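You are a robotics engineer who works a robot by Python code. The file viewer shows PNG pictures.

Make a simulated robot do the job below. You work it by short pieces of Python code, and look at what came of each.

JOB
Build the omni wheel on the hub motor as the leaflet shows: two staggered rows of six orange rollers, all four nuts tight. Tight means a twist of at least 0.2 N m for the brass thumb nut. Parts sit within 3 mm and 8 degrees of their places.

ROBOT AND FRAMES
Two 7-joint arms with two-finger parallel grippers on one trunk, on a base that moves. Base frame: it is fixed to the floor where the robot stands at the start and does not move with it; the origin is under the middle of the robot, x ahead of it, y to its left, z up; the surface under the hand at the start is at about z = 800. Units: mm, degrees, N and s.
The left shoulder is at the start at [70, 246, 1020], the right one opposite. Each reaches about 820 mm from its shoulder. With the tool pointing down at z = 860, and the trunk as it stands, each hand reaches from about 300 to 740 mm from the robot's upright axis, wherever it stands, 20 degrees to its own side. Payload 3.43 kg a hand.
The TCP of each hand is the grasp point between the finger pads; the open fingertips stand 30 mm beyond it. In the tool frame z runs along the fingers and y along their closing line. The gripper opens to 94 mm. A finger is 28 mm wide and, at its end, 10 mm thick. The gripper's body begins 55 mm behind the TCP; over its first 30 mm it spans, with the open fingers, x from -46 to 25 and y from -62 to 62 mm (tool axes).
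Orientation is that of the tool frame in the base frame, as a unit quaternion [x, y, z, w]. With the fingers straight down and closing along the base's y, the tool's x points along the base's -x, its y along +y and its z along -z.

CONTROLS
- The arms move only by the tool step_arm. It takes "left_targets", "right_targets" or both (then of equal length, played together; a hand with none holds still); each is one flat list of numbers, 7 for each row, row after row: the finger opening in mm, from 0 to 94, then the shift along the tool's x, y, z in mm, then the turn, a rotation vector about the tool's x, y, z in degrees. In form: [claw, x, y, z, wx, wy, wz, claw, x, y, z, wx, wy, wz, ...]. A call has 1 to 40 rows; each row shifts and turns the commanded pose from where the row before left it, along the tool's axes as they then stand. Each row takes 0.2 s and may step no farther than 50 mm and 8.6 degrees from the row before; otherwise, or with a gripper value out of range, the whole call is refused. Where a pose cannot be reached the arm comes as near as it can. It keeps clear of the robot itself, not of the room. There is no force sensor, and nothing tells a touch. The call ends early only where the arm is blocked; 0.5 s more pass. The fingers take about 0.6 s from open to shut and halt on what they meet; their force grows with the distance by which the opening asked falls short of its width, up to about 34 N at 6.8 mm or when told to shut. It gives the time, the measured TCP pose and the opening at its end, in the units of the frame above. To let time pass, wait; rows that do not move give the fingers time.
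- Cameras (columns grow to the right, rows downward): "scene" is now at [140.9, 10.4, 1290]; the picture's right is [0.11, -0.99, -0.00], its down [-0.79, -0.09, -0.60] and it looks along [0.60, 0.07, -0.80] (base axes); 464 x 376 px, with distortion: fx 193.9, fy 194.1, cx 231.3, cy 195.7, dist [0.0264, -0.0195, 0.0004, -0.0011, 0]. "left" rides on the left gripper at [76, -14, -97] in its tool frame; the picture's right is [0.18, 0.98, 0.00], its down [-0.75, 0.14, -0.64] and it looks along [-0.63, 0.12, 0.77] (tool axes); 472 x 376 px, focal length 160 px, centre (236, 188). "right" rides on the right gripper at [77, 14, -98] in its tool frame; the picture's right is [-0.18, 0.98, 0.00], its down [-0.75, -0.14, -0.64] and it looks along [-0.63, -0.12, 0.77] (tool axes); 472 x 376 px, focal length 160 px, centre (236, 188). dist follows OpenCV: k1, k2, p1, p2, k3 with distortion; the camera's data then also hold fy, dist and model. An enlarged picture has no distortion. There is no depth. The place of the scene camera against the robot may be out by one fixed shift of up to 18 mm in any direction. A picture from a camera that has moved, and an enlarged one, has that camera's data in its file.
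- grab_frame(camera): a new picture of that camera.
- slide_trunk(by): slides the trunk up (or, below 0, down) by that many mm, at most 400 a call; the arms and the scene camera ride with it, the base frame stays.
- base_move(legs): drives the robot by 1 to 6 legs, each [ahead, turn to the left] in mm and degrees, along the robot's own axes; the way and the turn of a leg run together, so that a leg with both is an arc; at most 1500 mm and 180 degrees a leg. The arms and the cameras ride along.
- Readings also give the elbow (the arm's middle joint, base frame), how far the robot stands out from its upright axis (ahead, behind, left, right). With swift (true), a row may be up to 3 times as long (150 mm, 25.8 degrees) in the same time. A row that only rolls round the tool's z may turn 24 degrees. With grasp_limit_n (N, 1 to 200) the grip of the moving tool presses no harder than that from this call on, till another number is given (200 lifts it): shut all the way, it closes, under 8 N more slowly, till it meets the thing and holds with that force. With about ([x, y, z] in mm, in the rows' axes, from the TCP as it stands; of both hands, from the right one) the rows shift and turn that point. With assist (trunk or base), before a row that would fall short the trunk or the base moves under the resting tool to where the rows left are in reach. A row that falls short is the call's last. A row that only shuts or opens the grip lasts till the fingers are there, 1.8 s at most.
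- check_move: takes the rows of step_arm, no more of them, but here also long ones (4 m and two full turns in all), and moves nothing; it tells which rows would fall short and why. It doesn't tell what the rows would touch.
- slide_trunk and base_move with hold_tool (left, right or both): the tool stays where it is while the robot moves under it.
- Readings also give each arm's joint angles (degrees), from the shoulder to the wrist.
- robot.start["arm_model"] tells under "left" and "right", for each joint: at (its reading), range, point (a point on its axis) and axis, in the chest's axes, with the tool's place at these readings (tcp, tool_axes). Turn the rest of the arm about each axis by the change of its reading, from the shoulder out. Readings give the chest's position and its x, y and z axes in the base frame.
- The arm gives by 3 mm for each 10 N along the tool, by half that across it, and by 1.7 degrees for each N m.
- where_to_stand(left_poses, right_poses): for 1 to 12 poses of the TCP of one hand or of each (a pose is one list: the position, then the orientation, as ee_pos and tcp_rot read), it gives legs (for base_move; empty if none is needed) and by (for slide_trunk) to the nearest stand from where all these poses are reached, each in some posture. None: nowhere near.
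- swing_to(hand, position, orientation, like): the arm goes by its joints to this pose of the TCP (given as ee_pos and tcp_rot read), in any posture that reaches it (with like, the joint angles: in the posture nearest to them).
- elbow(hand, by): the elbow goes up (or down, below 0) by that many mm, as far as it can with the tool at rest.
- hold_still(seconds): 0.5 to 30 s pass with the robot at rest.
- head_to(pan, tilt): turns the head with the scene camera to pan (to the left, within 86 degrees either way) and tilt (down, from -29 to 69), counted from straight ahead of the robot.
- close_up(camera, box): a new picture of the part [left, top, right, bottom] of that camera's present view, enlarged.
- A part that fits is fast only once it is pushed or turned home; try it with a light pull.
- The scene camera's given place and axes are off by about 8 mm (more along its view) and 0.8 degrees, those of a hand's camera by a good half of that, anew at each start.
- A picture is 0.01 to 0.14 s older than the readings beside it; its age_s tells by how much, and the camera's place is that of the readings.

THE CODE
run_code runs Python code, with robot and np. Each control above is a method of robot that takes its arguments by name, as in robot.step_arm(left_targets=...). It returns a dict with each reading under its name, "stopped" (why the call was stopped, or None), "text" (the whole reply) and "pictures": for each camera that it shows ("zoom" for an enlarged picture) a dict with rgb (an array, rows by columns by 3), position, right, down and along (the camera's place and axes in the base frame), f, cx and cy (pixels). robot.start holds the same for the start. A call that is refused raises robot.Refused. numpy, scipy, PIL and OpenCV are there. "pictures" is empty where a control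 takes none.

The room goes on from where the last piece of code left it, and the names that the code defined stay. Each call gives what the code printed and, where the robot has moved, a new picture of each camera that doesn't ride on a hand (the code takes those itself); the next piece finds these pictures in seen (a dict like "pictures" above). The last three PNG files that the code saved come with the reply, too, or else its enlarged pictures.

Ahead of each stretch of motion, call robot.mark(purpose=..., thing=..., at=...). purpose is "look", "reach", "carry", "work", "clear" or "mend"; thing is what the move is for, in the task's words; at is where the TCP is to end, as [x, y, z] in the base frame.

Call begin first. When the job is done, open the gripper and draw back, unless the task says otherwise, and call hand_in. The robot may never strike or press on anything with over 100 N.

Request:
begin()

```text
The code runs in /workdir/runs/start0.
clock: 0.0
left_ee_pos: [495.8, 205.6, 1101.6]
left_tcp_rot: [0.0, 1.0, 0.0, -0.001]
left_opening: 94.0
left_joint angles: [167.0, 3.1, 9.5, 83.3, 26.5, -101.7, 40.7]
left_elbow: [164.9, 256.6, 1295.5]
right_ee_pos: [442.9, -251.7, 1119.6]
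right_tcp_rot: [0.001, 1.0, 0.0, 0.0]
right_opening: 93.5
right_joint angles: [169.6, 32.9, 30.8, 93.4, 4.7, -115.2, 65.8]
right_elbow: [137.9, -392.1, 1262.1]
trunk travel left (down, up): [-600.0, 240.0]
robot x, y, heading: [0.8, -0.1, -0.0]
stands out: [555.0, 272.0, 311.0, 469.0]
chest position: [-0.2, -0.3, 1018.9]
chest axes: [[1.0, 0.0, -0.0001], [0.0, 1.0, 0.0], [0.0001, 0.0, 1.0]]
head pan, tilt: [6.6, 53.0]
at 0 s; pictures: scene
```

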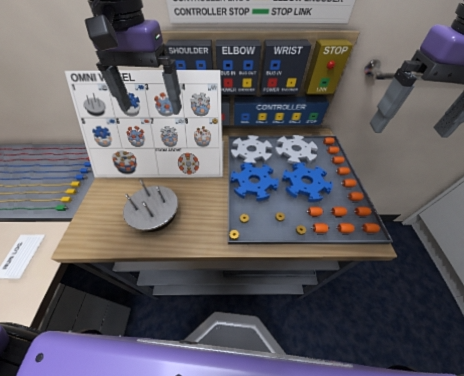

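```python
from PIL import Image
import cv2
def save(p,name,scale=1):
    im=Image.fromarray(p['rgb'].astype(np.uint8))
    if scale!=1: im=im.resize((int(im.width*scale),int(im.height*scale)),Image.LANCZOS)
    im.save(name)
print(robot.start.keys())
print(robot.start['text'])
print(robot.start['arm_model'])
r=robot.close_up(camera='scene',box=[60,60,230,190])
print(r['text'])
z=r['pictures']['zoom']; print(z['rgb'].shape,{k:v for k,v in z.items() if k!='rgb'})
save(z,'leaf.png')
r=robot.close_up(camera='scene',box=[220,120,400,255])
save(r['pictures']['zoom'],'tray.png')
r=robot.close_up(camera='scene',box=[110,170,195,240])
save(r['pictures']['zoom'],'hub.png')
```

```text
dict_keys(['stopped', 'text', 'clock', 'left_ee_pos', 'left_tcp_rot', 'left_opening', 'left_joint angles', 'left_elbow', 'right_ee_pos', 'right_tcp_rot', 'right_opening', 'right_joint angles', 'right_elbow', 'trunk travel left (down, up)', 'robot x, y, heading', 'stands out', 'chest position', 'chest axes', 'head pan, tilt', 'pictures', 'arm_model'])
clock: 0.0
left_ee_pos: [495.8, 205.6, 1101.6]
left_tcp_rot: [0.0, 1.0, 0.0, -0.001]
left_opening: 94.0
left_joint angles: [167.0, 3.1, 9.5, 83.3, 26.5, -101.7, 40.7]
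left_elbow: [164.9, 256.6, 1295.5]
right_ee_pos: [442.9, -251.7, 1119.6]
right_tcp_rot: [0.001, 1.0, 0.0, 0.0]
right_opening: 93.5
right_joint angles: [169.6, 32.9, 30.8, 93.4, 4.7, -115.2, 65.8]
right_elbow: [137.9, -392.1, 1262.1]
trunk travel left (down, up): [-600.0, 240.0]
robot x, y, heading: [0.8, -0.1, -0.0]
stands out: [555.0, 272.0, 311.0, 469.0]
chest position: [-0.2, -0.3, 1018.9]
chest axes: [[1.0, 0.0, -0.0001], [0.0, 1.0, 0.0], [0.0001, 0.0, 1.0]]
head pan, tilt: [6.6, 53.0]
{'left': {'at': [167.02, 3.05, 9.5, 83.31, 26.47, -101.69, 40.66], 'range': [[-66.0, 170.0], [-23.0, 147.0], [-147.0, 147.0], [2.0, 144.0], [-164.0, 164.0], [-164.0, 164.0], [-172.0, 172.0]], 'point': [[69.9, 177.1, 0.1], [69.9, 246.3, 0.1], [89.4, 251.0, 84.6], [163.4, 256.9, 275.5], [271.8, 242.2, 294.4], [495.3, 206.4, 272.1], [495.3, 206.4, 217.1]], 'axis': [[0.0, -1.0, 0.0], [-0.9745, 0.0, 0.2245], [-0.2242, -0.0533, -0.9731], [0.149, 0.9849, -0.0883], [-0.9827, 0.1574, 0.098], [-0.5643, -0.6569, 0.5001], [-0.0002, 0.0001, 1.0]], 'slides': [False, False, False, False, False, False, False], 'tcp': [495.4, 206.3, 82.1], 'tool_axes': [[-1.0, 0.0, -0.0002], [0.0, 1.0, -0.0001], [0.0002, -0.0001, -1.0]]}, 'right': {'at': [169.6, 32.89, 30.81, 93.37, 4.66, -115.2, 65.82], 'range': [[-66.0, 170.0], [-23.0, 147.0], [-147.0, 147.0], [2.0, 144.0], [-164.0, 164.0], [-164.0, 164.0], [-172.0, 172.0]], 'point': [[69.9, -177.0, 0.1], [69.9, -246.2, 0.1], [83.0, -293.4, 71.8], [140.3, -390.7, 242.8], [241.0, -356.7, 274.9], [442.2, -251.8, 290.8], [442.2, -251.8, 235.8]], 'axis': [[0.0, -1.0, 0.0], [0.9836, 0.0, -0.1804], [0.1515, -0.543, 0.8259], [-0.4196, 0.7212, 0.5511], [0.8845, 0.4612, 0.0698], [0.7902, -0.3554, -0.4993], [0.001, -0.0003, -1.0]], 'slides': [False, False, False, False, False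, False, False], 'tcp': [442.4, -251.8, 100.8], 'tool_axes': [[-1.0, 0.0007, -0.001], [0.0007, 1.0, -0.0003], [0.001, -0.0003, -1.0]]}}
2.74 times; it has an f, cx and cy of its own
(380, 464, 3) {'position': array([ 140.9,   10.4, 1290. ]), 'right': array([ 1.145e-01, -9.934e-01, -1.000e-04]), 'down': array([-0.7932, -0.0914, -0.6021]), 'along': array([ 0.5981,  0.069 , -0.7984]), 'f': 531.7, 'cx': 467.2, 'cy': 383.2, 'age_s': 0.051}
at 0 s; pictures: leaf.png, tray.png, hub.png
```

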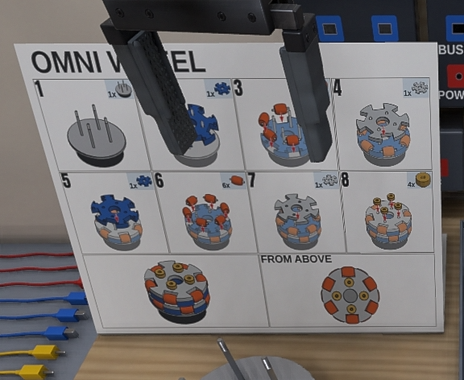

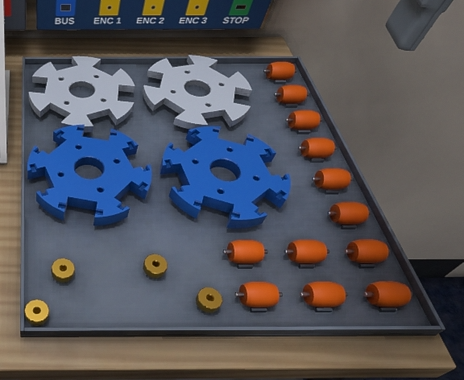

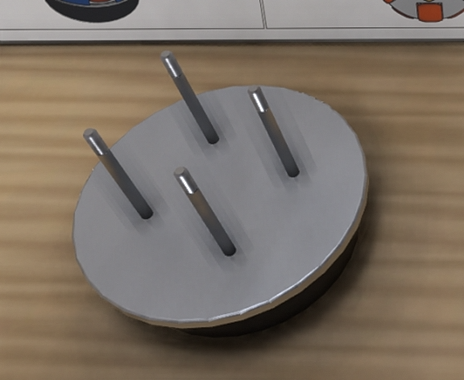

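```python
def zoom(cam,box,name=None,scale=2):
    r=robot.close_up(camera=cam,box=box)
    z=r['pictures']['zoom']
    if name: save(z,name,scale)
    return z
zoom('scene',[68,85,148,150],'a.png')
zoom('scene',[145,85,225,150],'b.png')
zoom('scene',[100,135,210,185],'c.png')
```

```text
at 0 s; pictures: a.png, b.png, c.png
```

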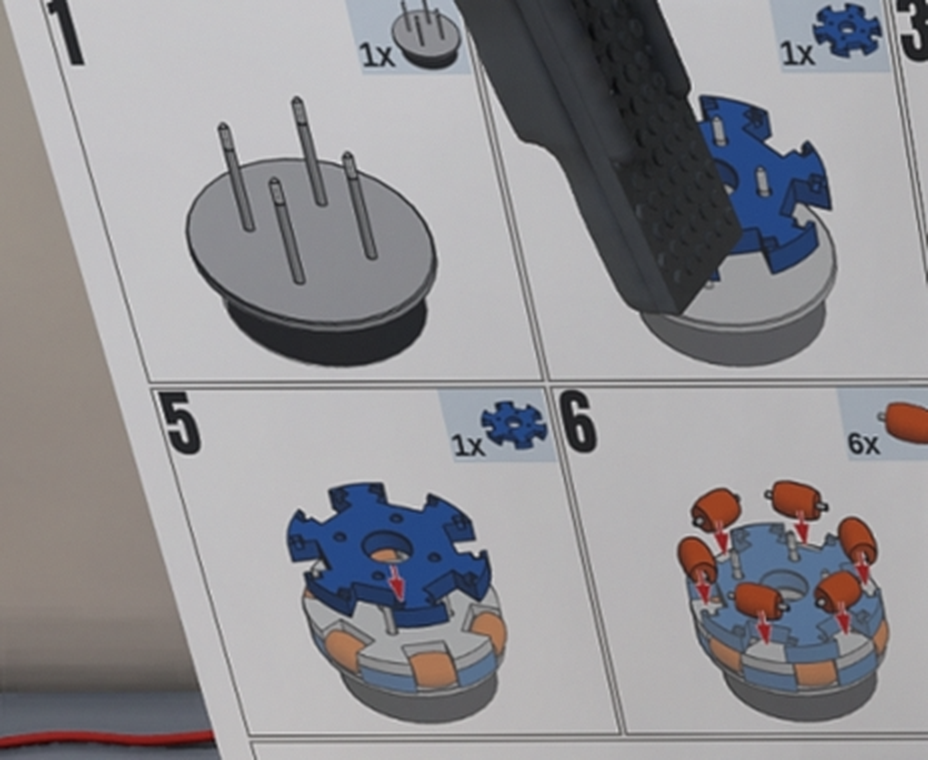

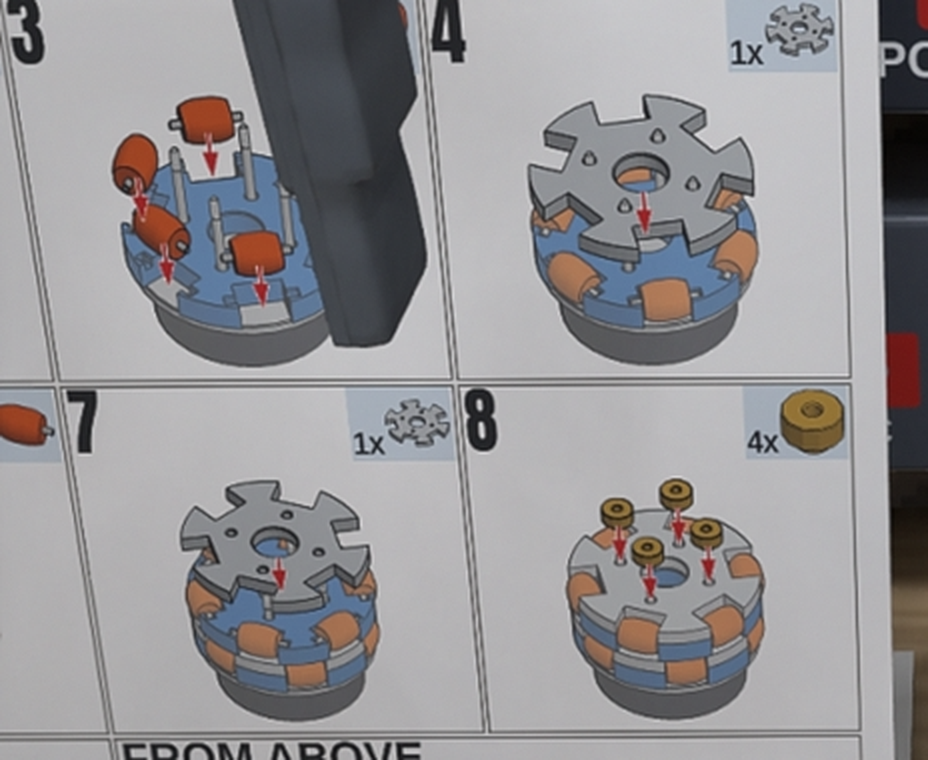

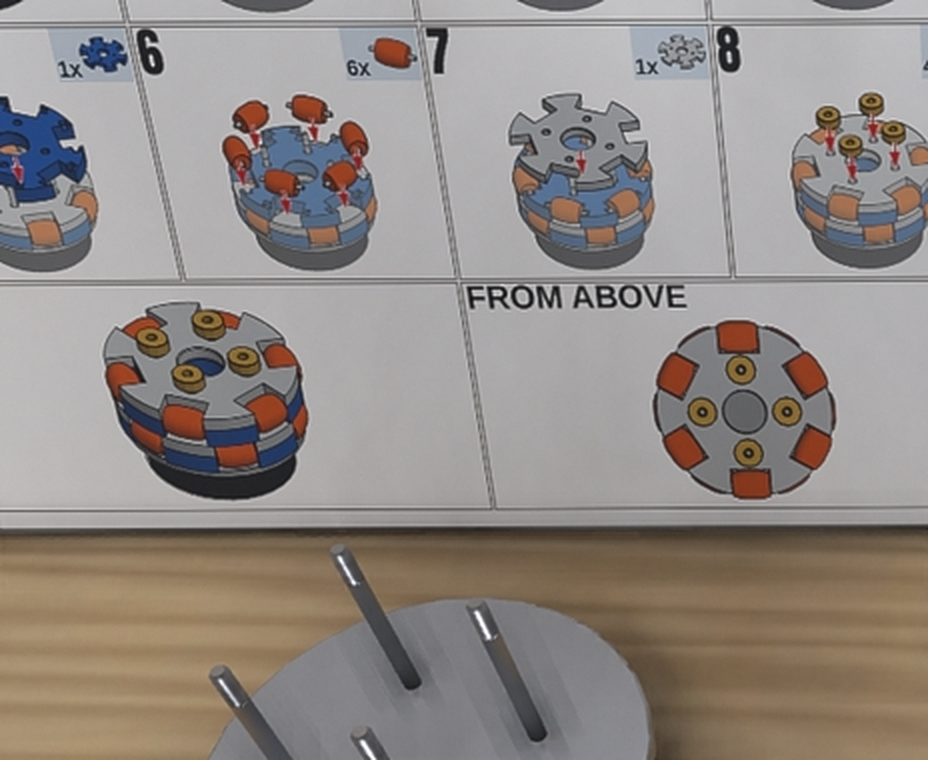

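```python
zoom('scene',[225,130,335,205],'a.png')
for c in ['left','right']:
    r=robot.grab_frame(camera=c); p=r['pictures'][c]; save(p,c+'.png',2); print({k:v for k,v in p.items() if k!='rgb'})
```

```text
{'position': array([ 419.5,  192.1, 1197.7]), 'right': array([-1.827e-01,  9.832e-01, -1.000e-04]), 'down': array([0.7541, 0.1402, 0.6416]), 'along': array([ 0.6308,  0.1172, -0.767 ]), 'f': 160.1, 'cx': 236.0, 'cy': 188.0, 'age_s': 0.042}
{'position': array([ 366.8, -236.4, 1218. ]), 'right': array([0.184 , 0.9829, 0.0012]), 'down': array([ 0.7524, -0.1417,  0.6433]), 'along': array([ 0.6325, -0.1175, -0.7656]), 'f': 160.1, 'cx': 236.0, 'cy': 188.0, 'age_s': 0.033}
at 0 s; pictures: a.png, left.png, right.png
```

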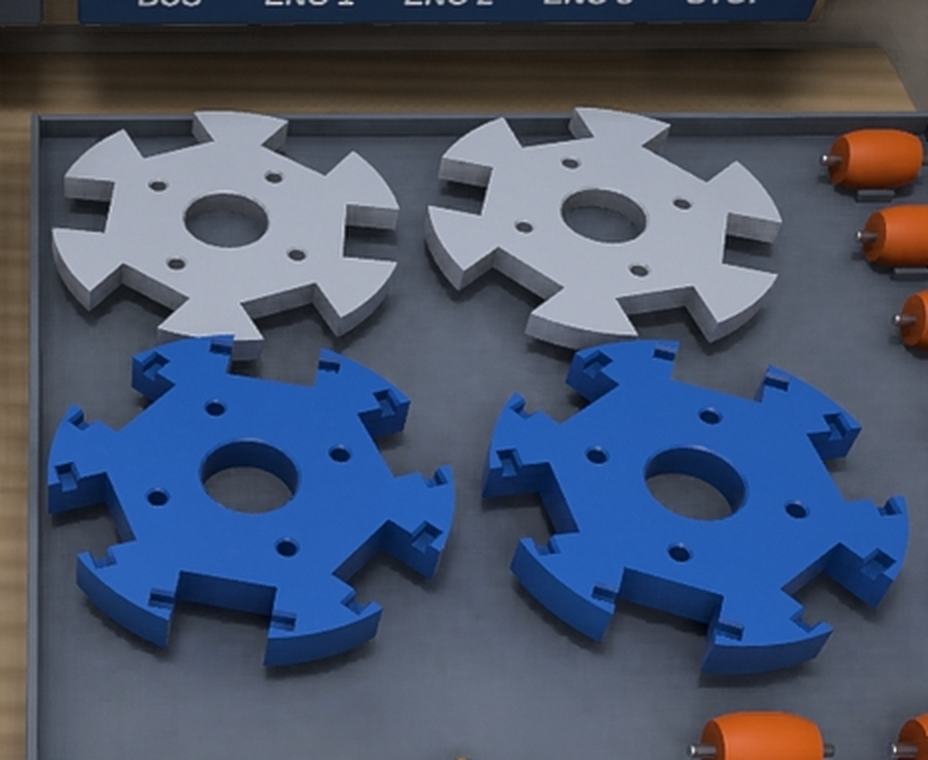

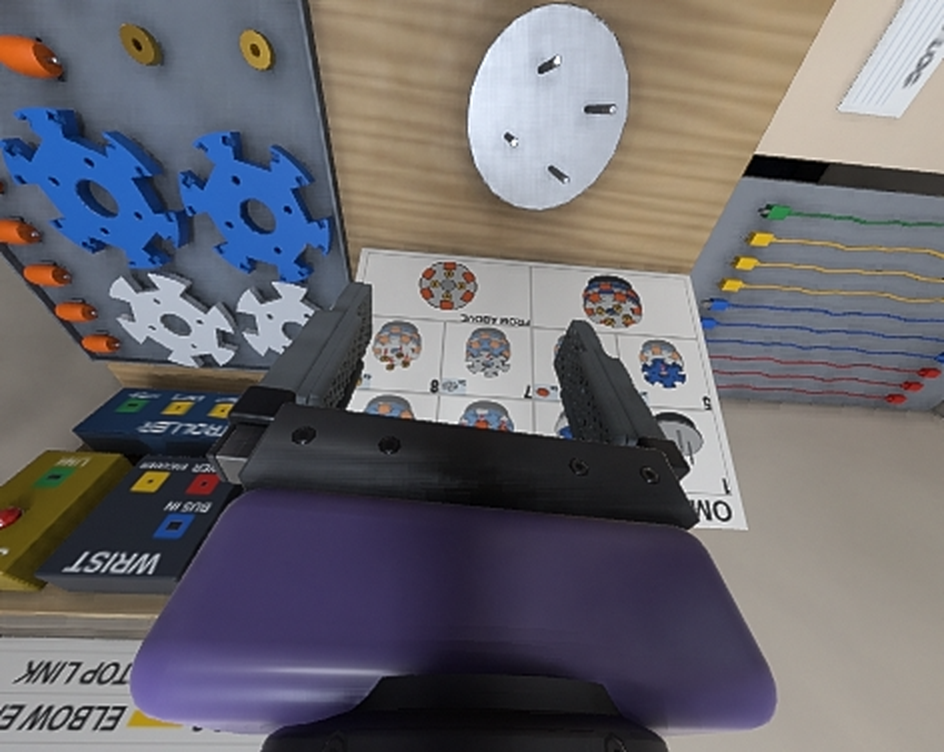

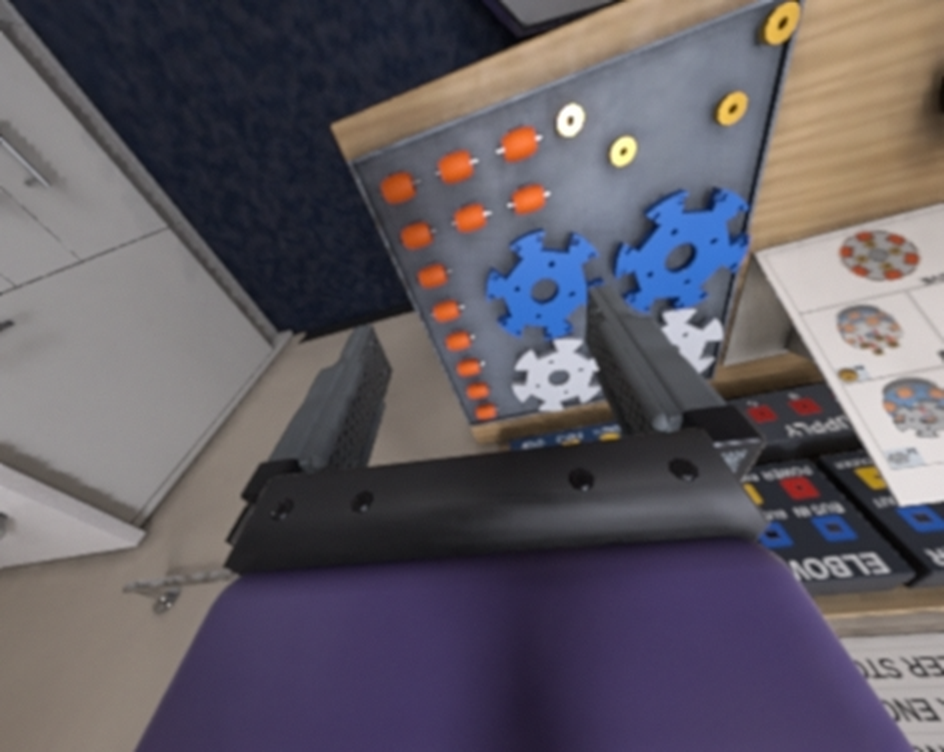

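```python
Z={}
Z['s_hub']=zoom('scene',[113,172,190,234],'a.png')
Z['l_hub']=zoom('left',[220,0,340,110],'b.png')
Z['s_nut']=zoom('scene',[222,195,340,245],'c.png')
for k,z in Z.items(): print(k,z['rgb'].shape,{k:v for k,v in z.items() if k!='rgb'})
```

```text
s_hub (380, 464, 3) {'position': array([ 140.9,   10.4, 1290. ]), 'right': array([ 1.145e-01, -9.934e-01, -1.000e-04]), 'down': array([-0.7932, -0.0914, -0.6021]), 'along': array([ 0.5981,  0.069 , -0.7984]), 'f': 1181.8, 'cx': 714.9, 'cy': 145.6, 'age_s': 0.051}
l_hub (376, 472, 3) {'position': array([ 419.5,  192.1, 1197.7]), 'right': array([-1.827e-01,  9.832e-01, -1.000e-04]), 'down': array([0.7541, 0.1402, 0.6416]), 'along': array([ 0.6308,  0.1172, -0.767 ]), 'f': 547.4, 'cx': 85.6, 'cy': 642.6, 'age_s': 0.042}
s_nut (380, 464, 3) {'position': array([ 140.9,   10.4, 1290. ]), 'right': array([ 1.145e-01, -9.934e-01, -1.000e-04]), 'down': array([-0.7932, -0.0914, -0.6021]), 'along': array([ 0.5981,  0.069 , -0.7984]), 'f': 765.0, 'cx': 36.7, 'cy': 94.6, 'age_s': 0.051}
at 0 s; pictures: a.png, b.png, c.png
```

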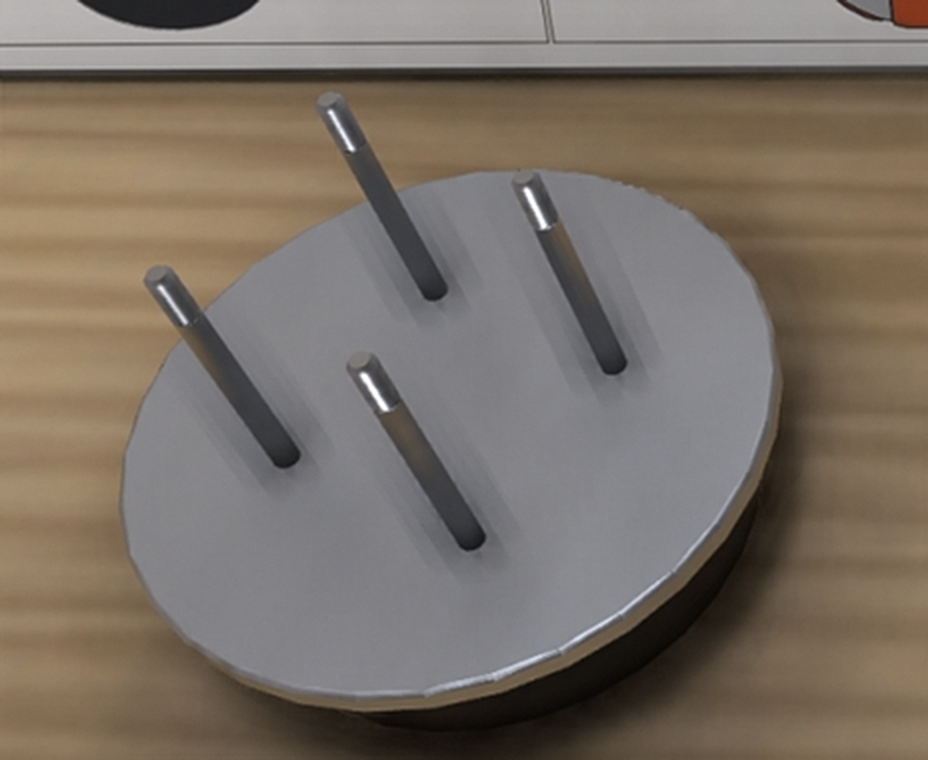

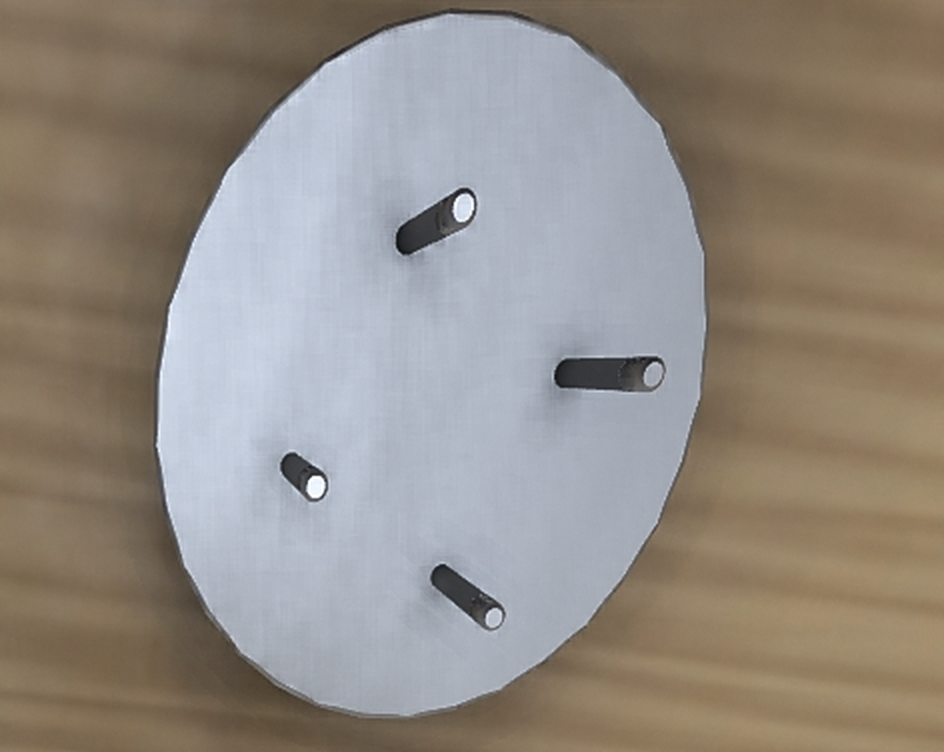

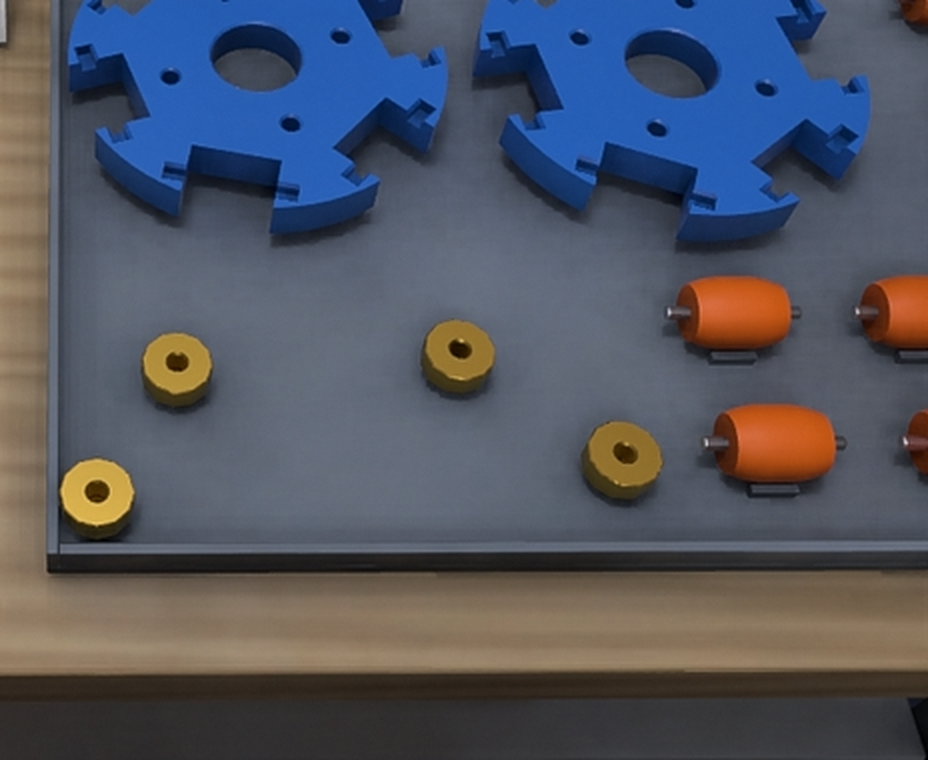

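```python
def ray(p,u,v):
    d=p['along']+p['right']*(u-p['cx'])/p['f']+p['down']*(v-p['cy'])/p.get('fy',p['f'])
    return np.array(p['position'],float),d/np.linalg.norm(d)
def onz(p,u,v,z):
    o,d=ray(p,u,v); return o+d*(z-o[2])/d[2]
def tri(rays):
    A=np.zeros((3,3));b=np.zeros(3)
    for o,d in rays:
        M=np.eye(3)-np.outer(d,d);A+=M;b+=M@o
    X=np.linalg.solve(A,b)
    return X,[np.linalg.norm(np.cross(X-o,d)) for o,d in rays]
def proj(p,X):
    X=np.atleast_2d(X)-p['position']
    z=X@p['along']
    return np.stack([p['cx']+p['f']*(X@p['right'])/z,p['cy']+p['f']*(X@p['down'])/z],-1)
def un(u,s=2): return (u+0.5)/s-0.5
np.set_printoptions(precision=1,suppress=True,linewidth=150)
S=[(362,362),(159,274),(330,101),(526,180)]; L=[(463,206),(653,374),(493,618),(316,486)]
Sb=[(471,538),(286,456),(435,290),(614,364)]; Lb=[(407,242),(565,373),(441,575),(290,464)]
for s,l in zip(S+Sb,L+Lb):
    print(tri([ray(Z['s_hub'],un(s[0]),un(s[1])),ray(Z['l_hub'],un(l[0]),un(l[1]))]))
Z['l_pl']=zoom('left',[0,40,175,190],'a.png')
Z['r_pl']=zoom('right',[235,85,385,210],'b.png')
Z['s_pl']=zoom('scene',[225,130,335,205],'c.png')
```

```text
(array([384.4, 244.8, 912.3]), [np.float64(4.177126560182668), np.float64(4.177126560182622)])
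(array([399.9, 291.7, 913. ]), [np.float64(5.286985526281645), np.float64(5.286985526281536)])
(array([445.5, 273.9, 917. ]), [np.float64(4.734129702546623), np.float64(4.73412970254654)])
(array([430.4, 227.9, 915.5]), [np.float64(3.4054505958726957), np.float64(3.4054505958725834)])
(array([384.8, 245.4, 845.5]), [np.float64(4.111541503039274), np.float64(4.11154150303927)])
(array([399.8, 292. , 846.9]), [np.float64(5.12494215798578), np.float64(5.12494215798587)])
(array([445.4, 274.4, 851.2]), [np.float64(4.364021400019359), np.float64(4.364021400019339)])
(array([430.2, 227.8, 850.4]), [np.float64(3.357598064778488), np.float64(3.3575980647787187)])
at 0 s; pictures: a.png, b.png, c.png
```

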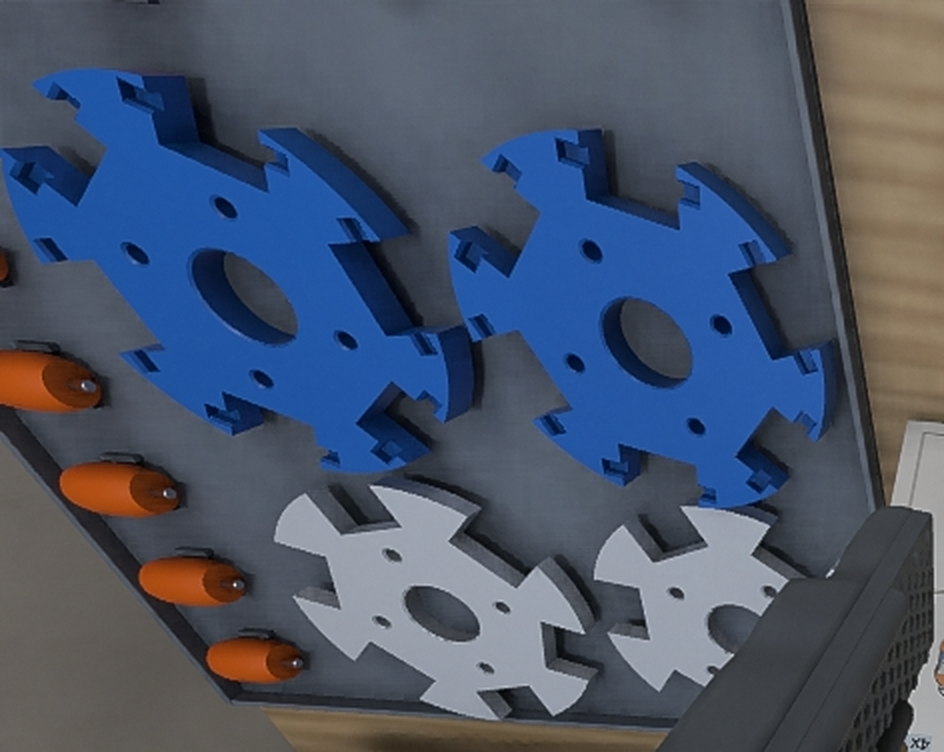

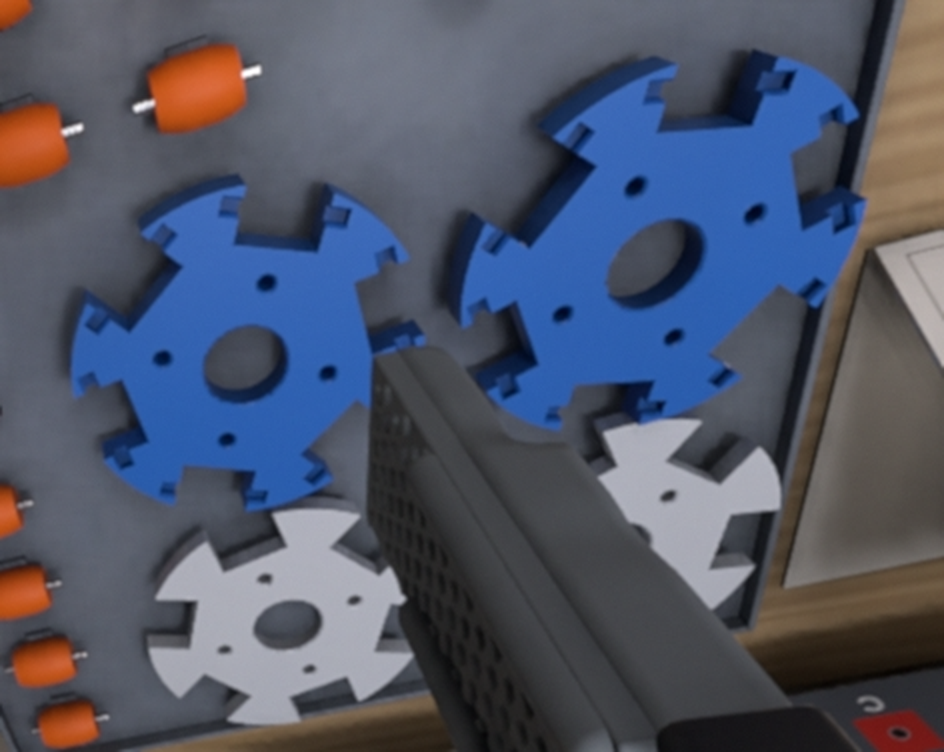

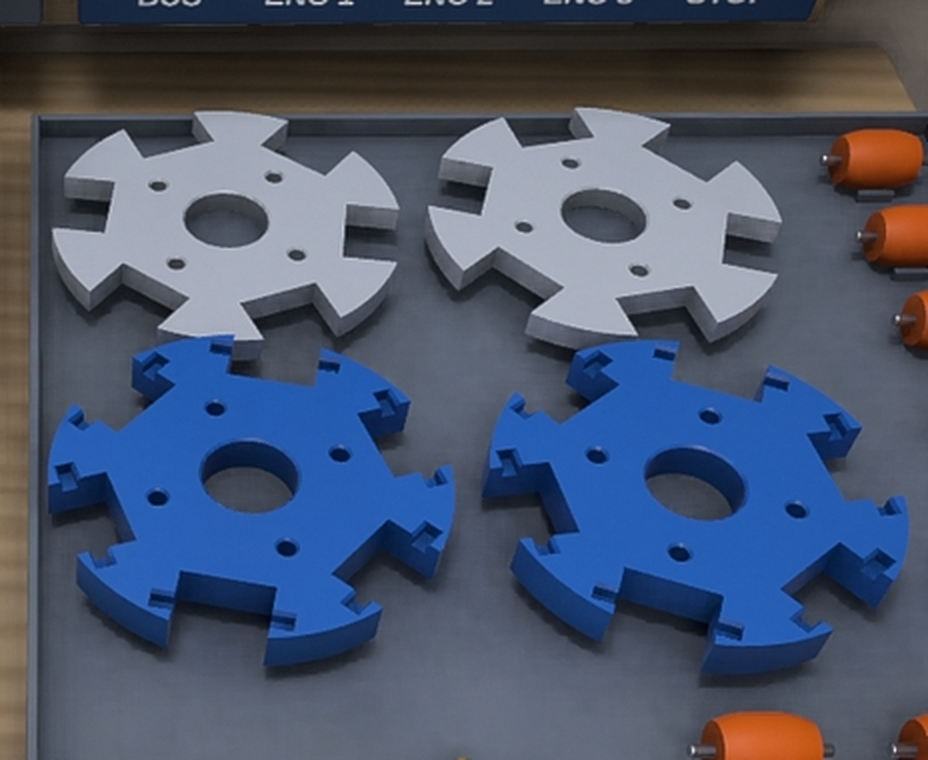

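```python
from scipy.spatial.transform import Rotation as Rot
from scipy.optimize import least_squares
Z['r_nut']=zoom('right',[240,0,405,115],'a.png')
Z['l_nut']=zoom('left',[0,0,150,80],'b.png')
Z['s_rol']=zoom('scene',[290,130,400,245],'c.png')
obs=[] # (cam, pic, id, u, v, sigma)
def add(cam,pic,d,sig=0.6,s=2):
    for k,(u,v) in d.items(): obs.append((cam,pic,k,un(u,s),un(v,s),sig))
add('scene',Z['s_hub'],{f't{i}':S[i] for i in range(4)})
add('left',Z['l_hub'],{f't{i}':L[i] for i in range(4)})
add('scene',Z['s_hub'],{f'b{i}':Sb[i] for i in range(4)},1.5)
add('left',Z['l_hub'],{f'b{i}':Lb[i] for i in range(4)},1.5)
# B1 = left blue plate, B2= right blue, G1 left grey, G2 right grey; holes 0 near,1 left,2 far,3 right
add('scene',Z['s_pl'],{'B1_0':(287,547),'B1_1':(157.5,497),'B1_2':(215,408),'B1_3':(339.5,454),'B2_0':(679,552),'B2_1':(597,455),'B2_2':(710,415.5),'B2_3':(797,510),
 'G1_0':(176.5,263.5),'G1_1':(158,185),'G1_2':(274,177),'G1_3':(297,254.5),'G2_0':(639.5,270.5),'G2_1':(524,226.5),'G2_2':(570.5,163),'G2_3':(681.5,204)})
add('left',Z['l_pl'],{'B1_0':(591,251),'B1_1':(721,325),'B1_2':(696,426),'B1_3':(574,363),'B2_0':(225,207),'B2_1':(346,340),'B2_2':(261,379),'B2_3':(135,253),
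 'G2_0':(392,555),'G2_1':(502,607),'G2_2':(486,668),'G2_3':(382,622),'G1_3':(677,594)})
add('right',Z['r_pl'],{'B1_0':(636,186),'B1_1':(755,213),'B1_2':(674,337),'B1_3':(562,314),'B2_0':(267,283),'B2_1':(328,373),'B2_2':(227,440),'B2_3':(163,358),
 'G2_0':(265,579),'G2_1':(355,600),'G2_2':(309,669),'G2_3':(224,650),'G1_0':(669,496)})
ids=sorted(set(o[2] for o in obs))
for k in ids:
    rs=[ray(o[1],o[3],o[4]) for o in obs if o[2]==k]
    if len(rs)>1:
        X,e=tri(rs);print(k,X,np.array(e))
```

```text
B1_0 [517.3 -28.5 834.9] [4.7 3.7 2.1]
B1_1 [535.3  18.3 836.1] [4.2 3.1 2.1]
B1_2 [581.4  -0.3 836.4] [4.8 4.4 2.1]
B1_3 [563.7 -47.2 835. ] [5.3 4.5 2.1]
B2_0 [ 529.8 -166.2  833. ] [7.1 6.3 2.1]
B2_1 [ 573.1 -141.4  834. ] [6.8 6.3 2. ]
B2_2 [ 597.7 -185.6  834.1] [7.4 6.9 2.1]
B2_3 [ 553.9 -210.6  833.2] [7.6 6.9 1.9]
G1_0 [670.2  19.2 831.8] [3.1 3.1]
G1_3 [668.9 -25.8 840.7] [4.9 4.9]
G2_0 [ 682.7 -169.9  830.2] [7.3 7.6 2.3]
G2_1 [ 704.4 -124.5  831. ] [7.3 7.4 2.6]
G2_2 [ 749.3 -147.6  830.9] [7.8 8.  2.8]
G2_3 [ 727.5 -192.7  830.1] [7.8 7.9 2.7]
b0 [384.8 245.4 845.5] [4.1 4.1]
b1 [399.8 292.  846.9] [5.1 5.1]
b2 [445.4 274.4 851.2] [4.4 4.4]
b3 [430.2 227.8 850.4] [3.4 3.4]
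t0 [384.4 244.8 912.3] [4.2 4.2]
t1 [399.9 291.7 913. ] [5.3 5.3]
t2 [445.5 273.9 917. ] [4.7 4.7]
t3 [430.4 227.9 915.5] [3.4 3.4]
at 0 s; pictures: a.png, b.png, c.png
```

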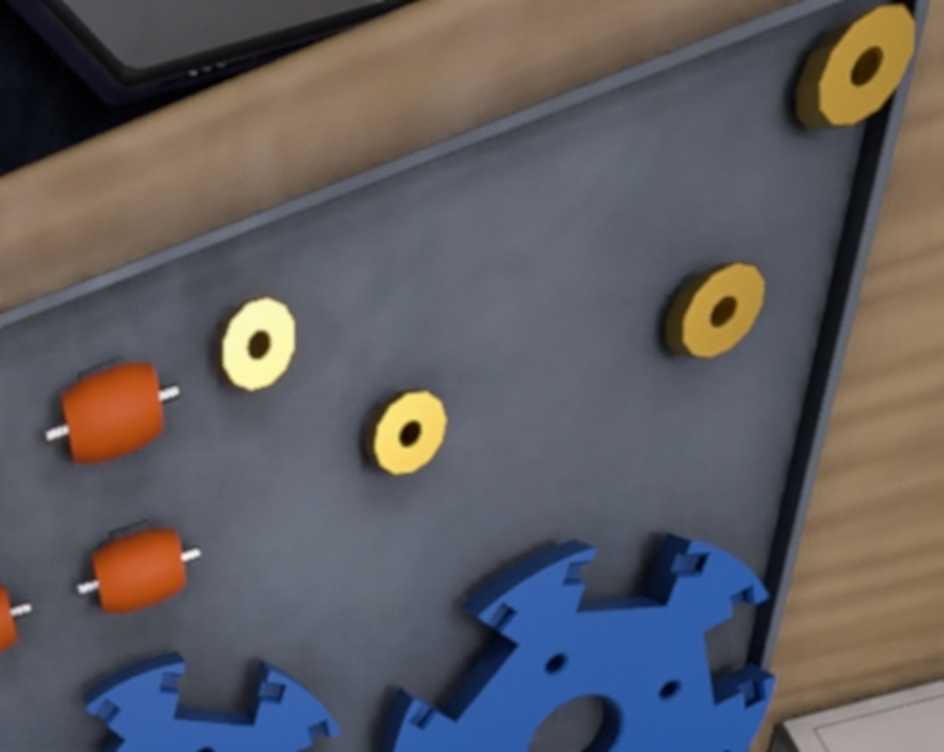

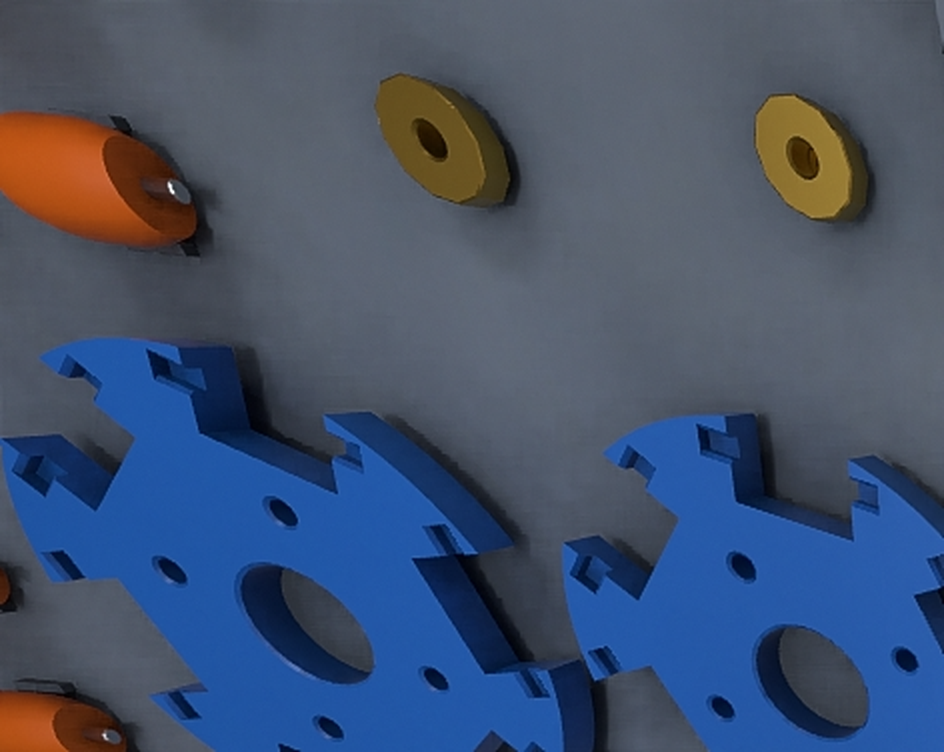

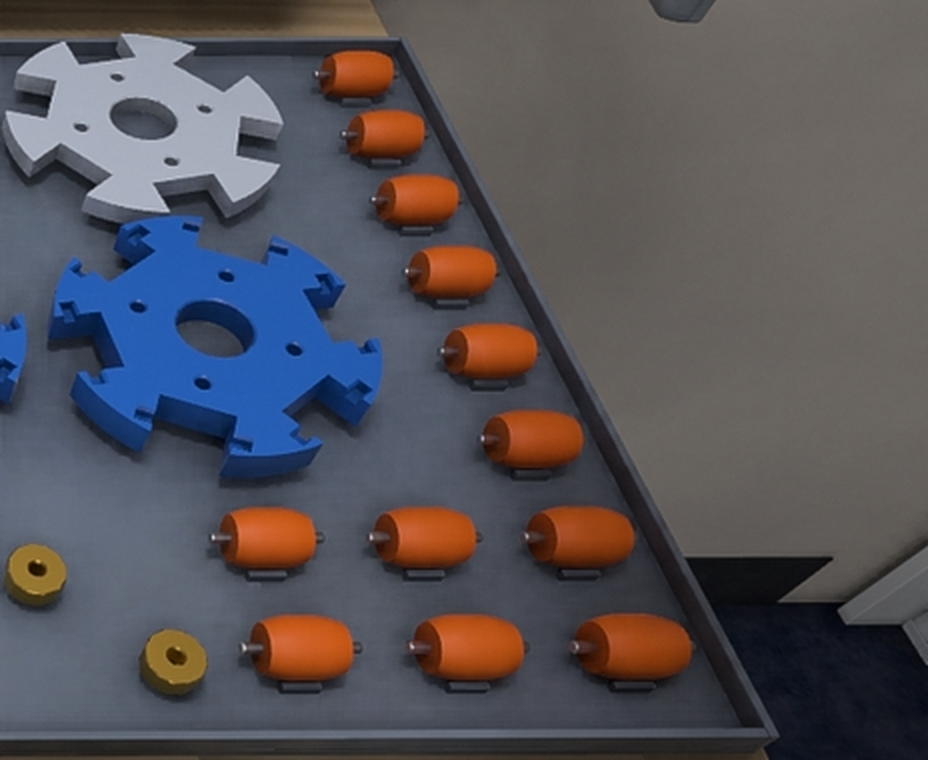

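```python
add('scene',Z['s_nut'],{'N1':(97,490.5),'N2':(177,361),'N3':(461,348),'N4':(625,452)})
add('right',Z['r_nut'],{'N1':(867,66),'N2':(723,311),'N3':(410,433),'N4':(259,345)})
add('left',Z['l_nut'],{'N2':(803,158),'N3':(431,139)})
Z['l_f']=zoom('left',[110,120,360,260],'a.png')
Z['s_lf']=zoom('scene',[95,50,195,125],'b.png')
Z['s_rf']=zoom('scene',[360,55,464,140],'c.png')
```

```text
at 0 s; pictures: a.png, b.png, c.png
```

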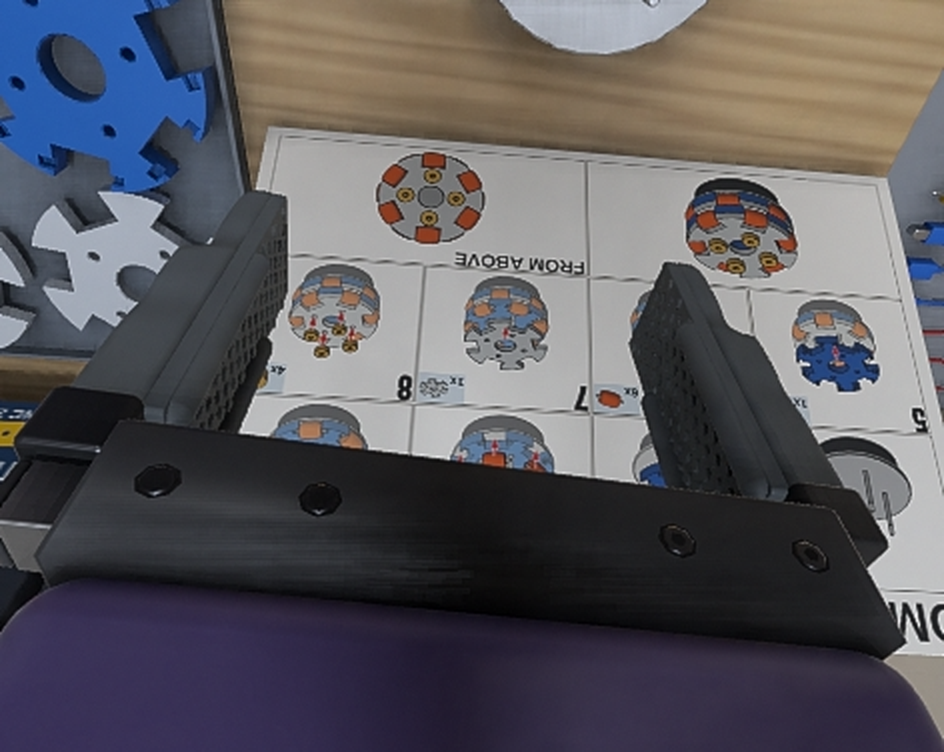

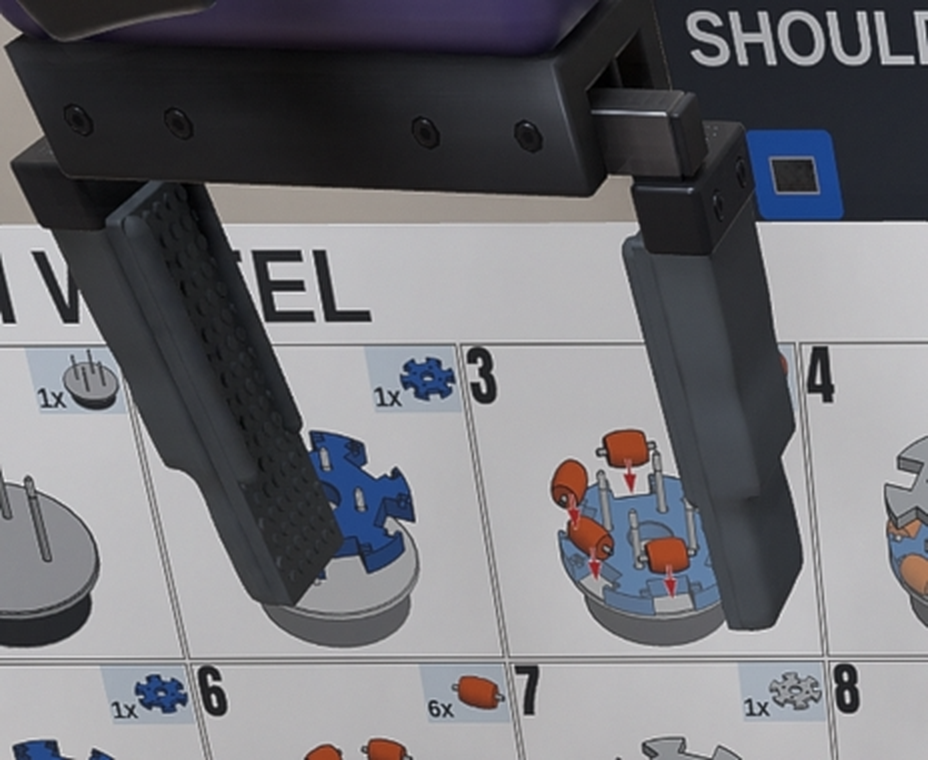

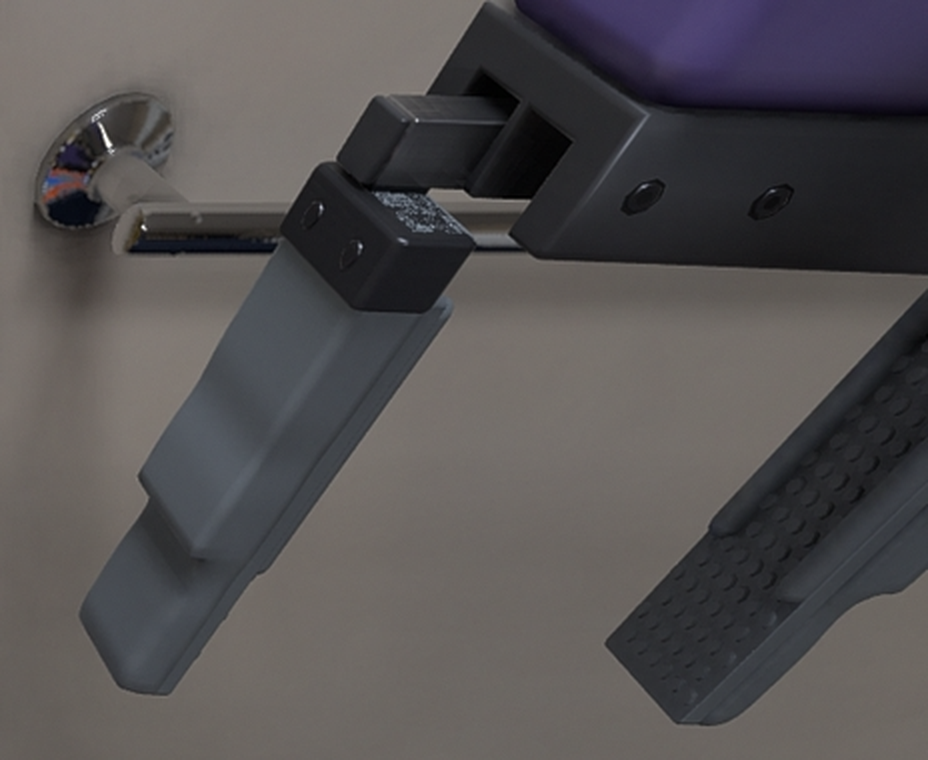

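```python
np.set_printoptions(precision=3,suppress=True,linewidth=150)
for c in ['left','right']:
    r=robot.grab_frame(camera=c); p=r['pictures'][c]
    print(r.keys()); print(r['text'])
    s=robot.start
    R=Rot.from_quat(s[c+'_tcp_rot']).as_matrix()
    print(R.T@(p['position']-s[c+'_ee_pos']),R.T@p['right'],R.T@p['down'],R.T@p['along'])
    print(repr(s[c+'_ee_pos']),repr(s[c+'_tcp_rot']))
Z['r_f']=zoom('right',[110,130,390,290],'a.png')
Z['r_f2']=zoom('right',[275,130,385,250],'b.png')
Z['r_f1']=zoom('right',[115,150,215,270],'c.png')
```

```text
dict_keys(['stopped', 'text', 'taken', 'pictures'])
taken
[ 76.492 -13.5   -95.947] [0.183 0.983 0.   ] [-0.753  0.14  -0.643] [-0.632  0.117  0.766]
[495.8, 205.6, 1101.6] [0.0, 1.0, 0.0, -0.001]
dict_keys(['stopped', 'text', 'taken', 'pictures'])
taken
[ 76.13   15.148 -98.4  ] [-0.182  0.983 -0.001] [-0.753 -0.14  -0.643] [-0.633 -0.116  0.766]
[442.9, -251.7, 1119.6] [0.001, 1.0, 0.0, 0.0]
at 0 s; pictures: a.png, b.png, c.png
```

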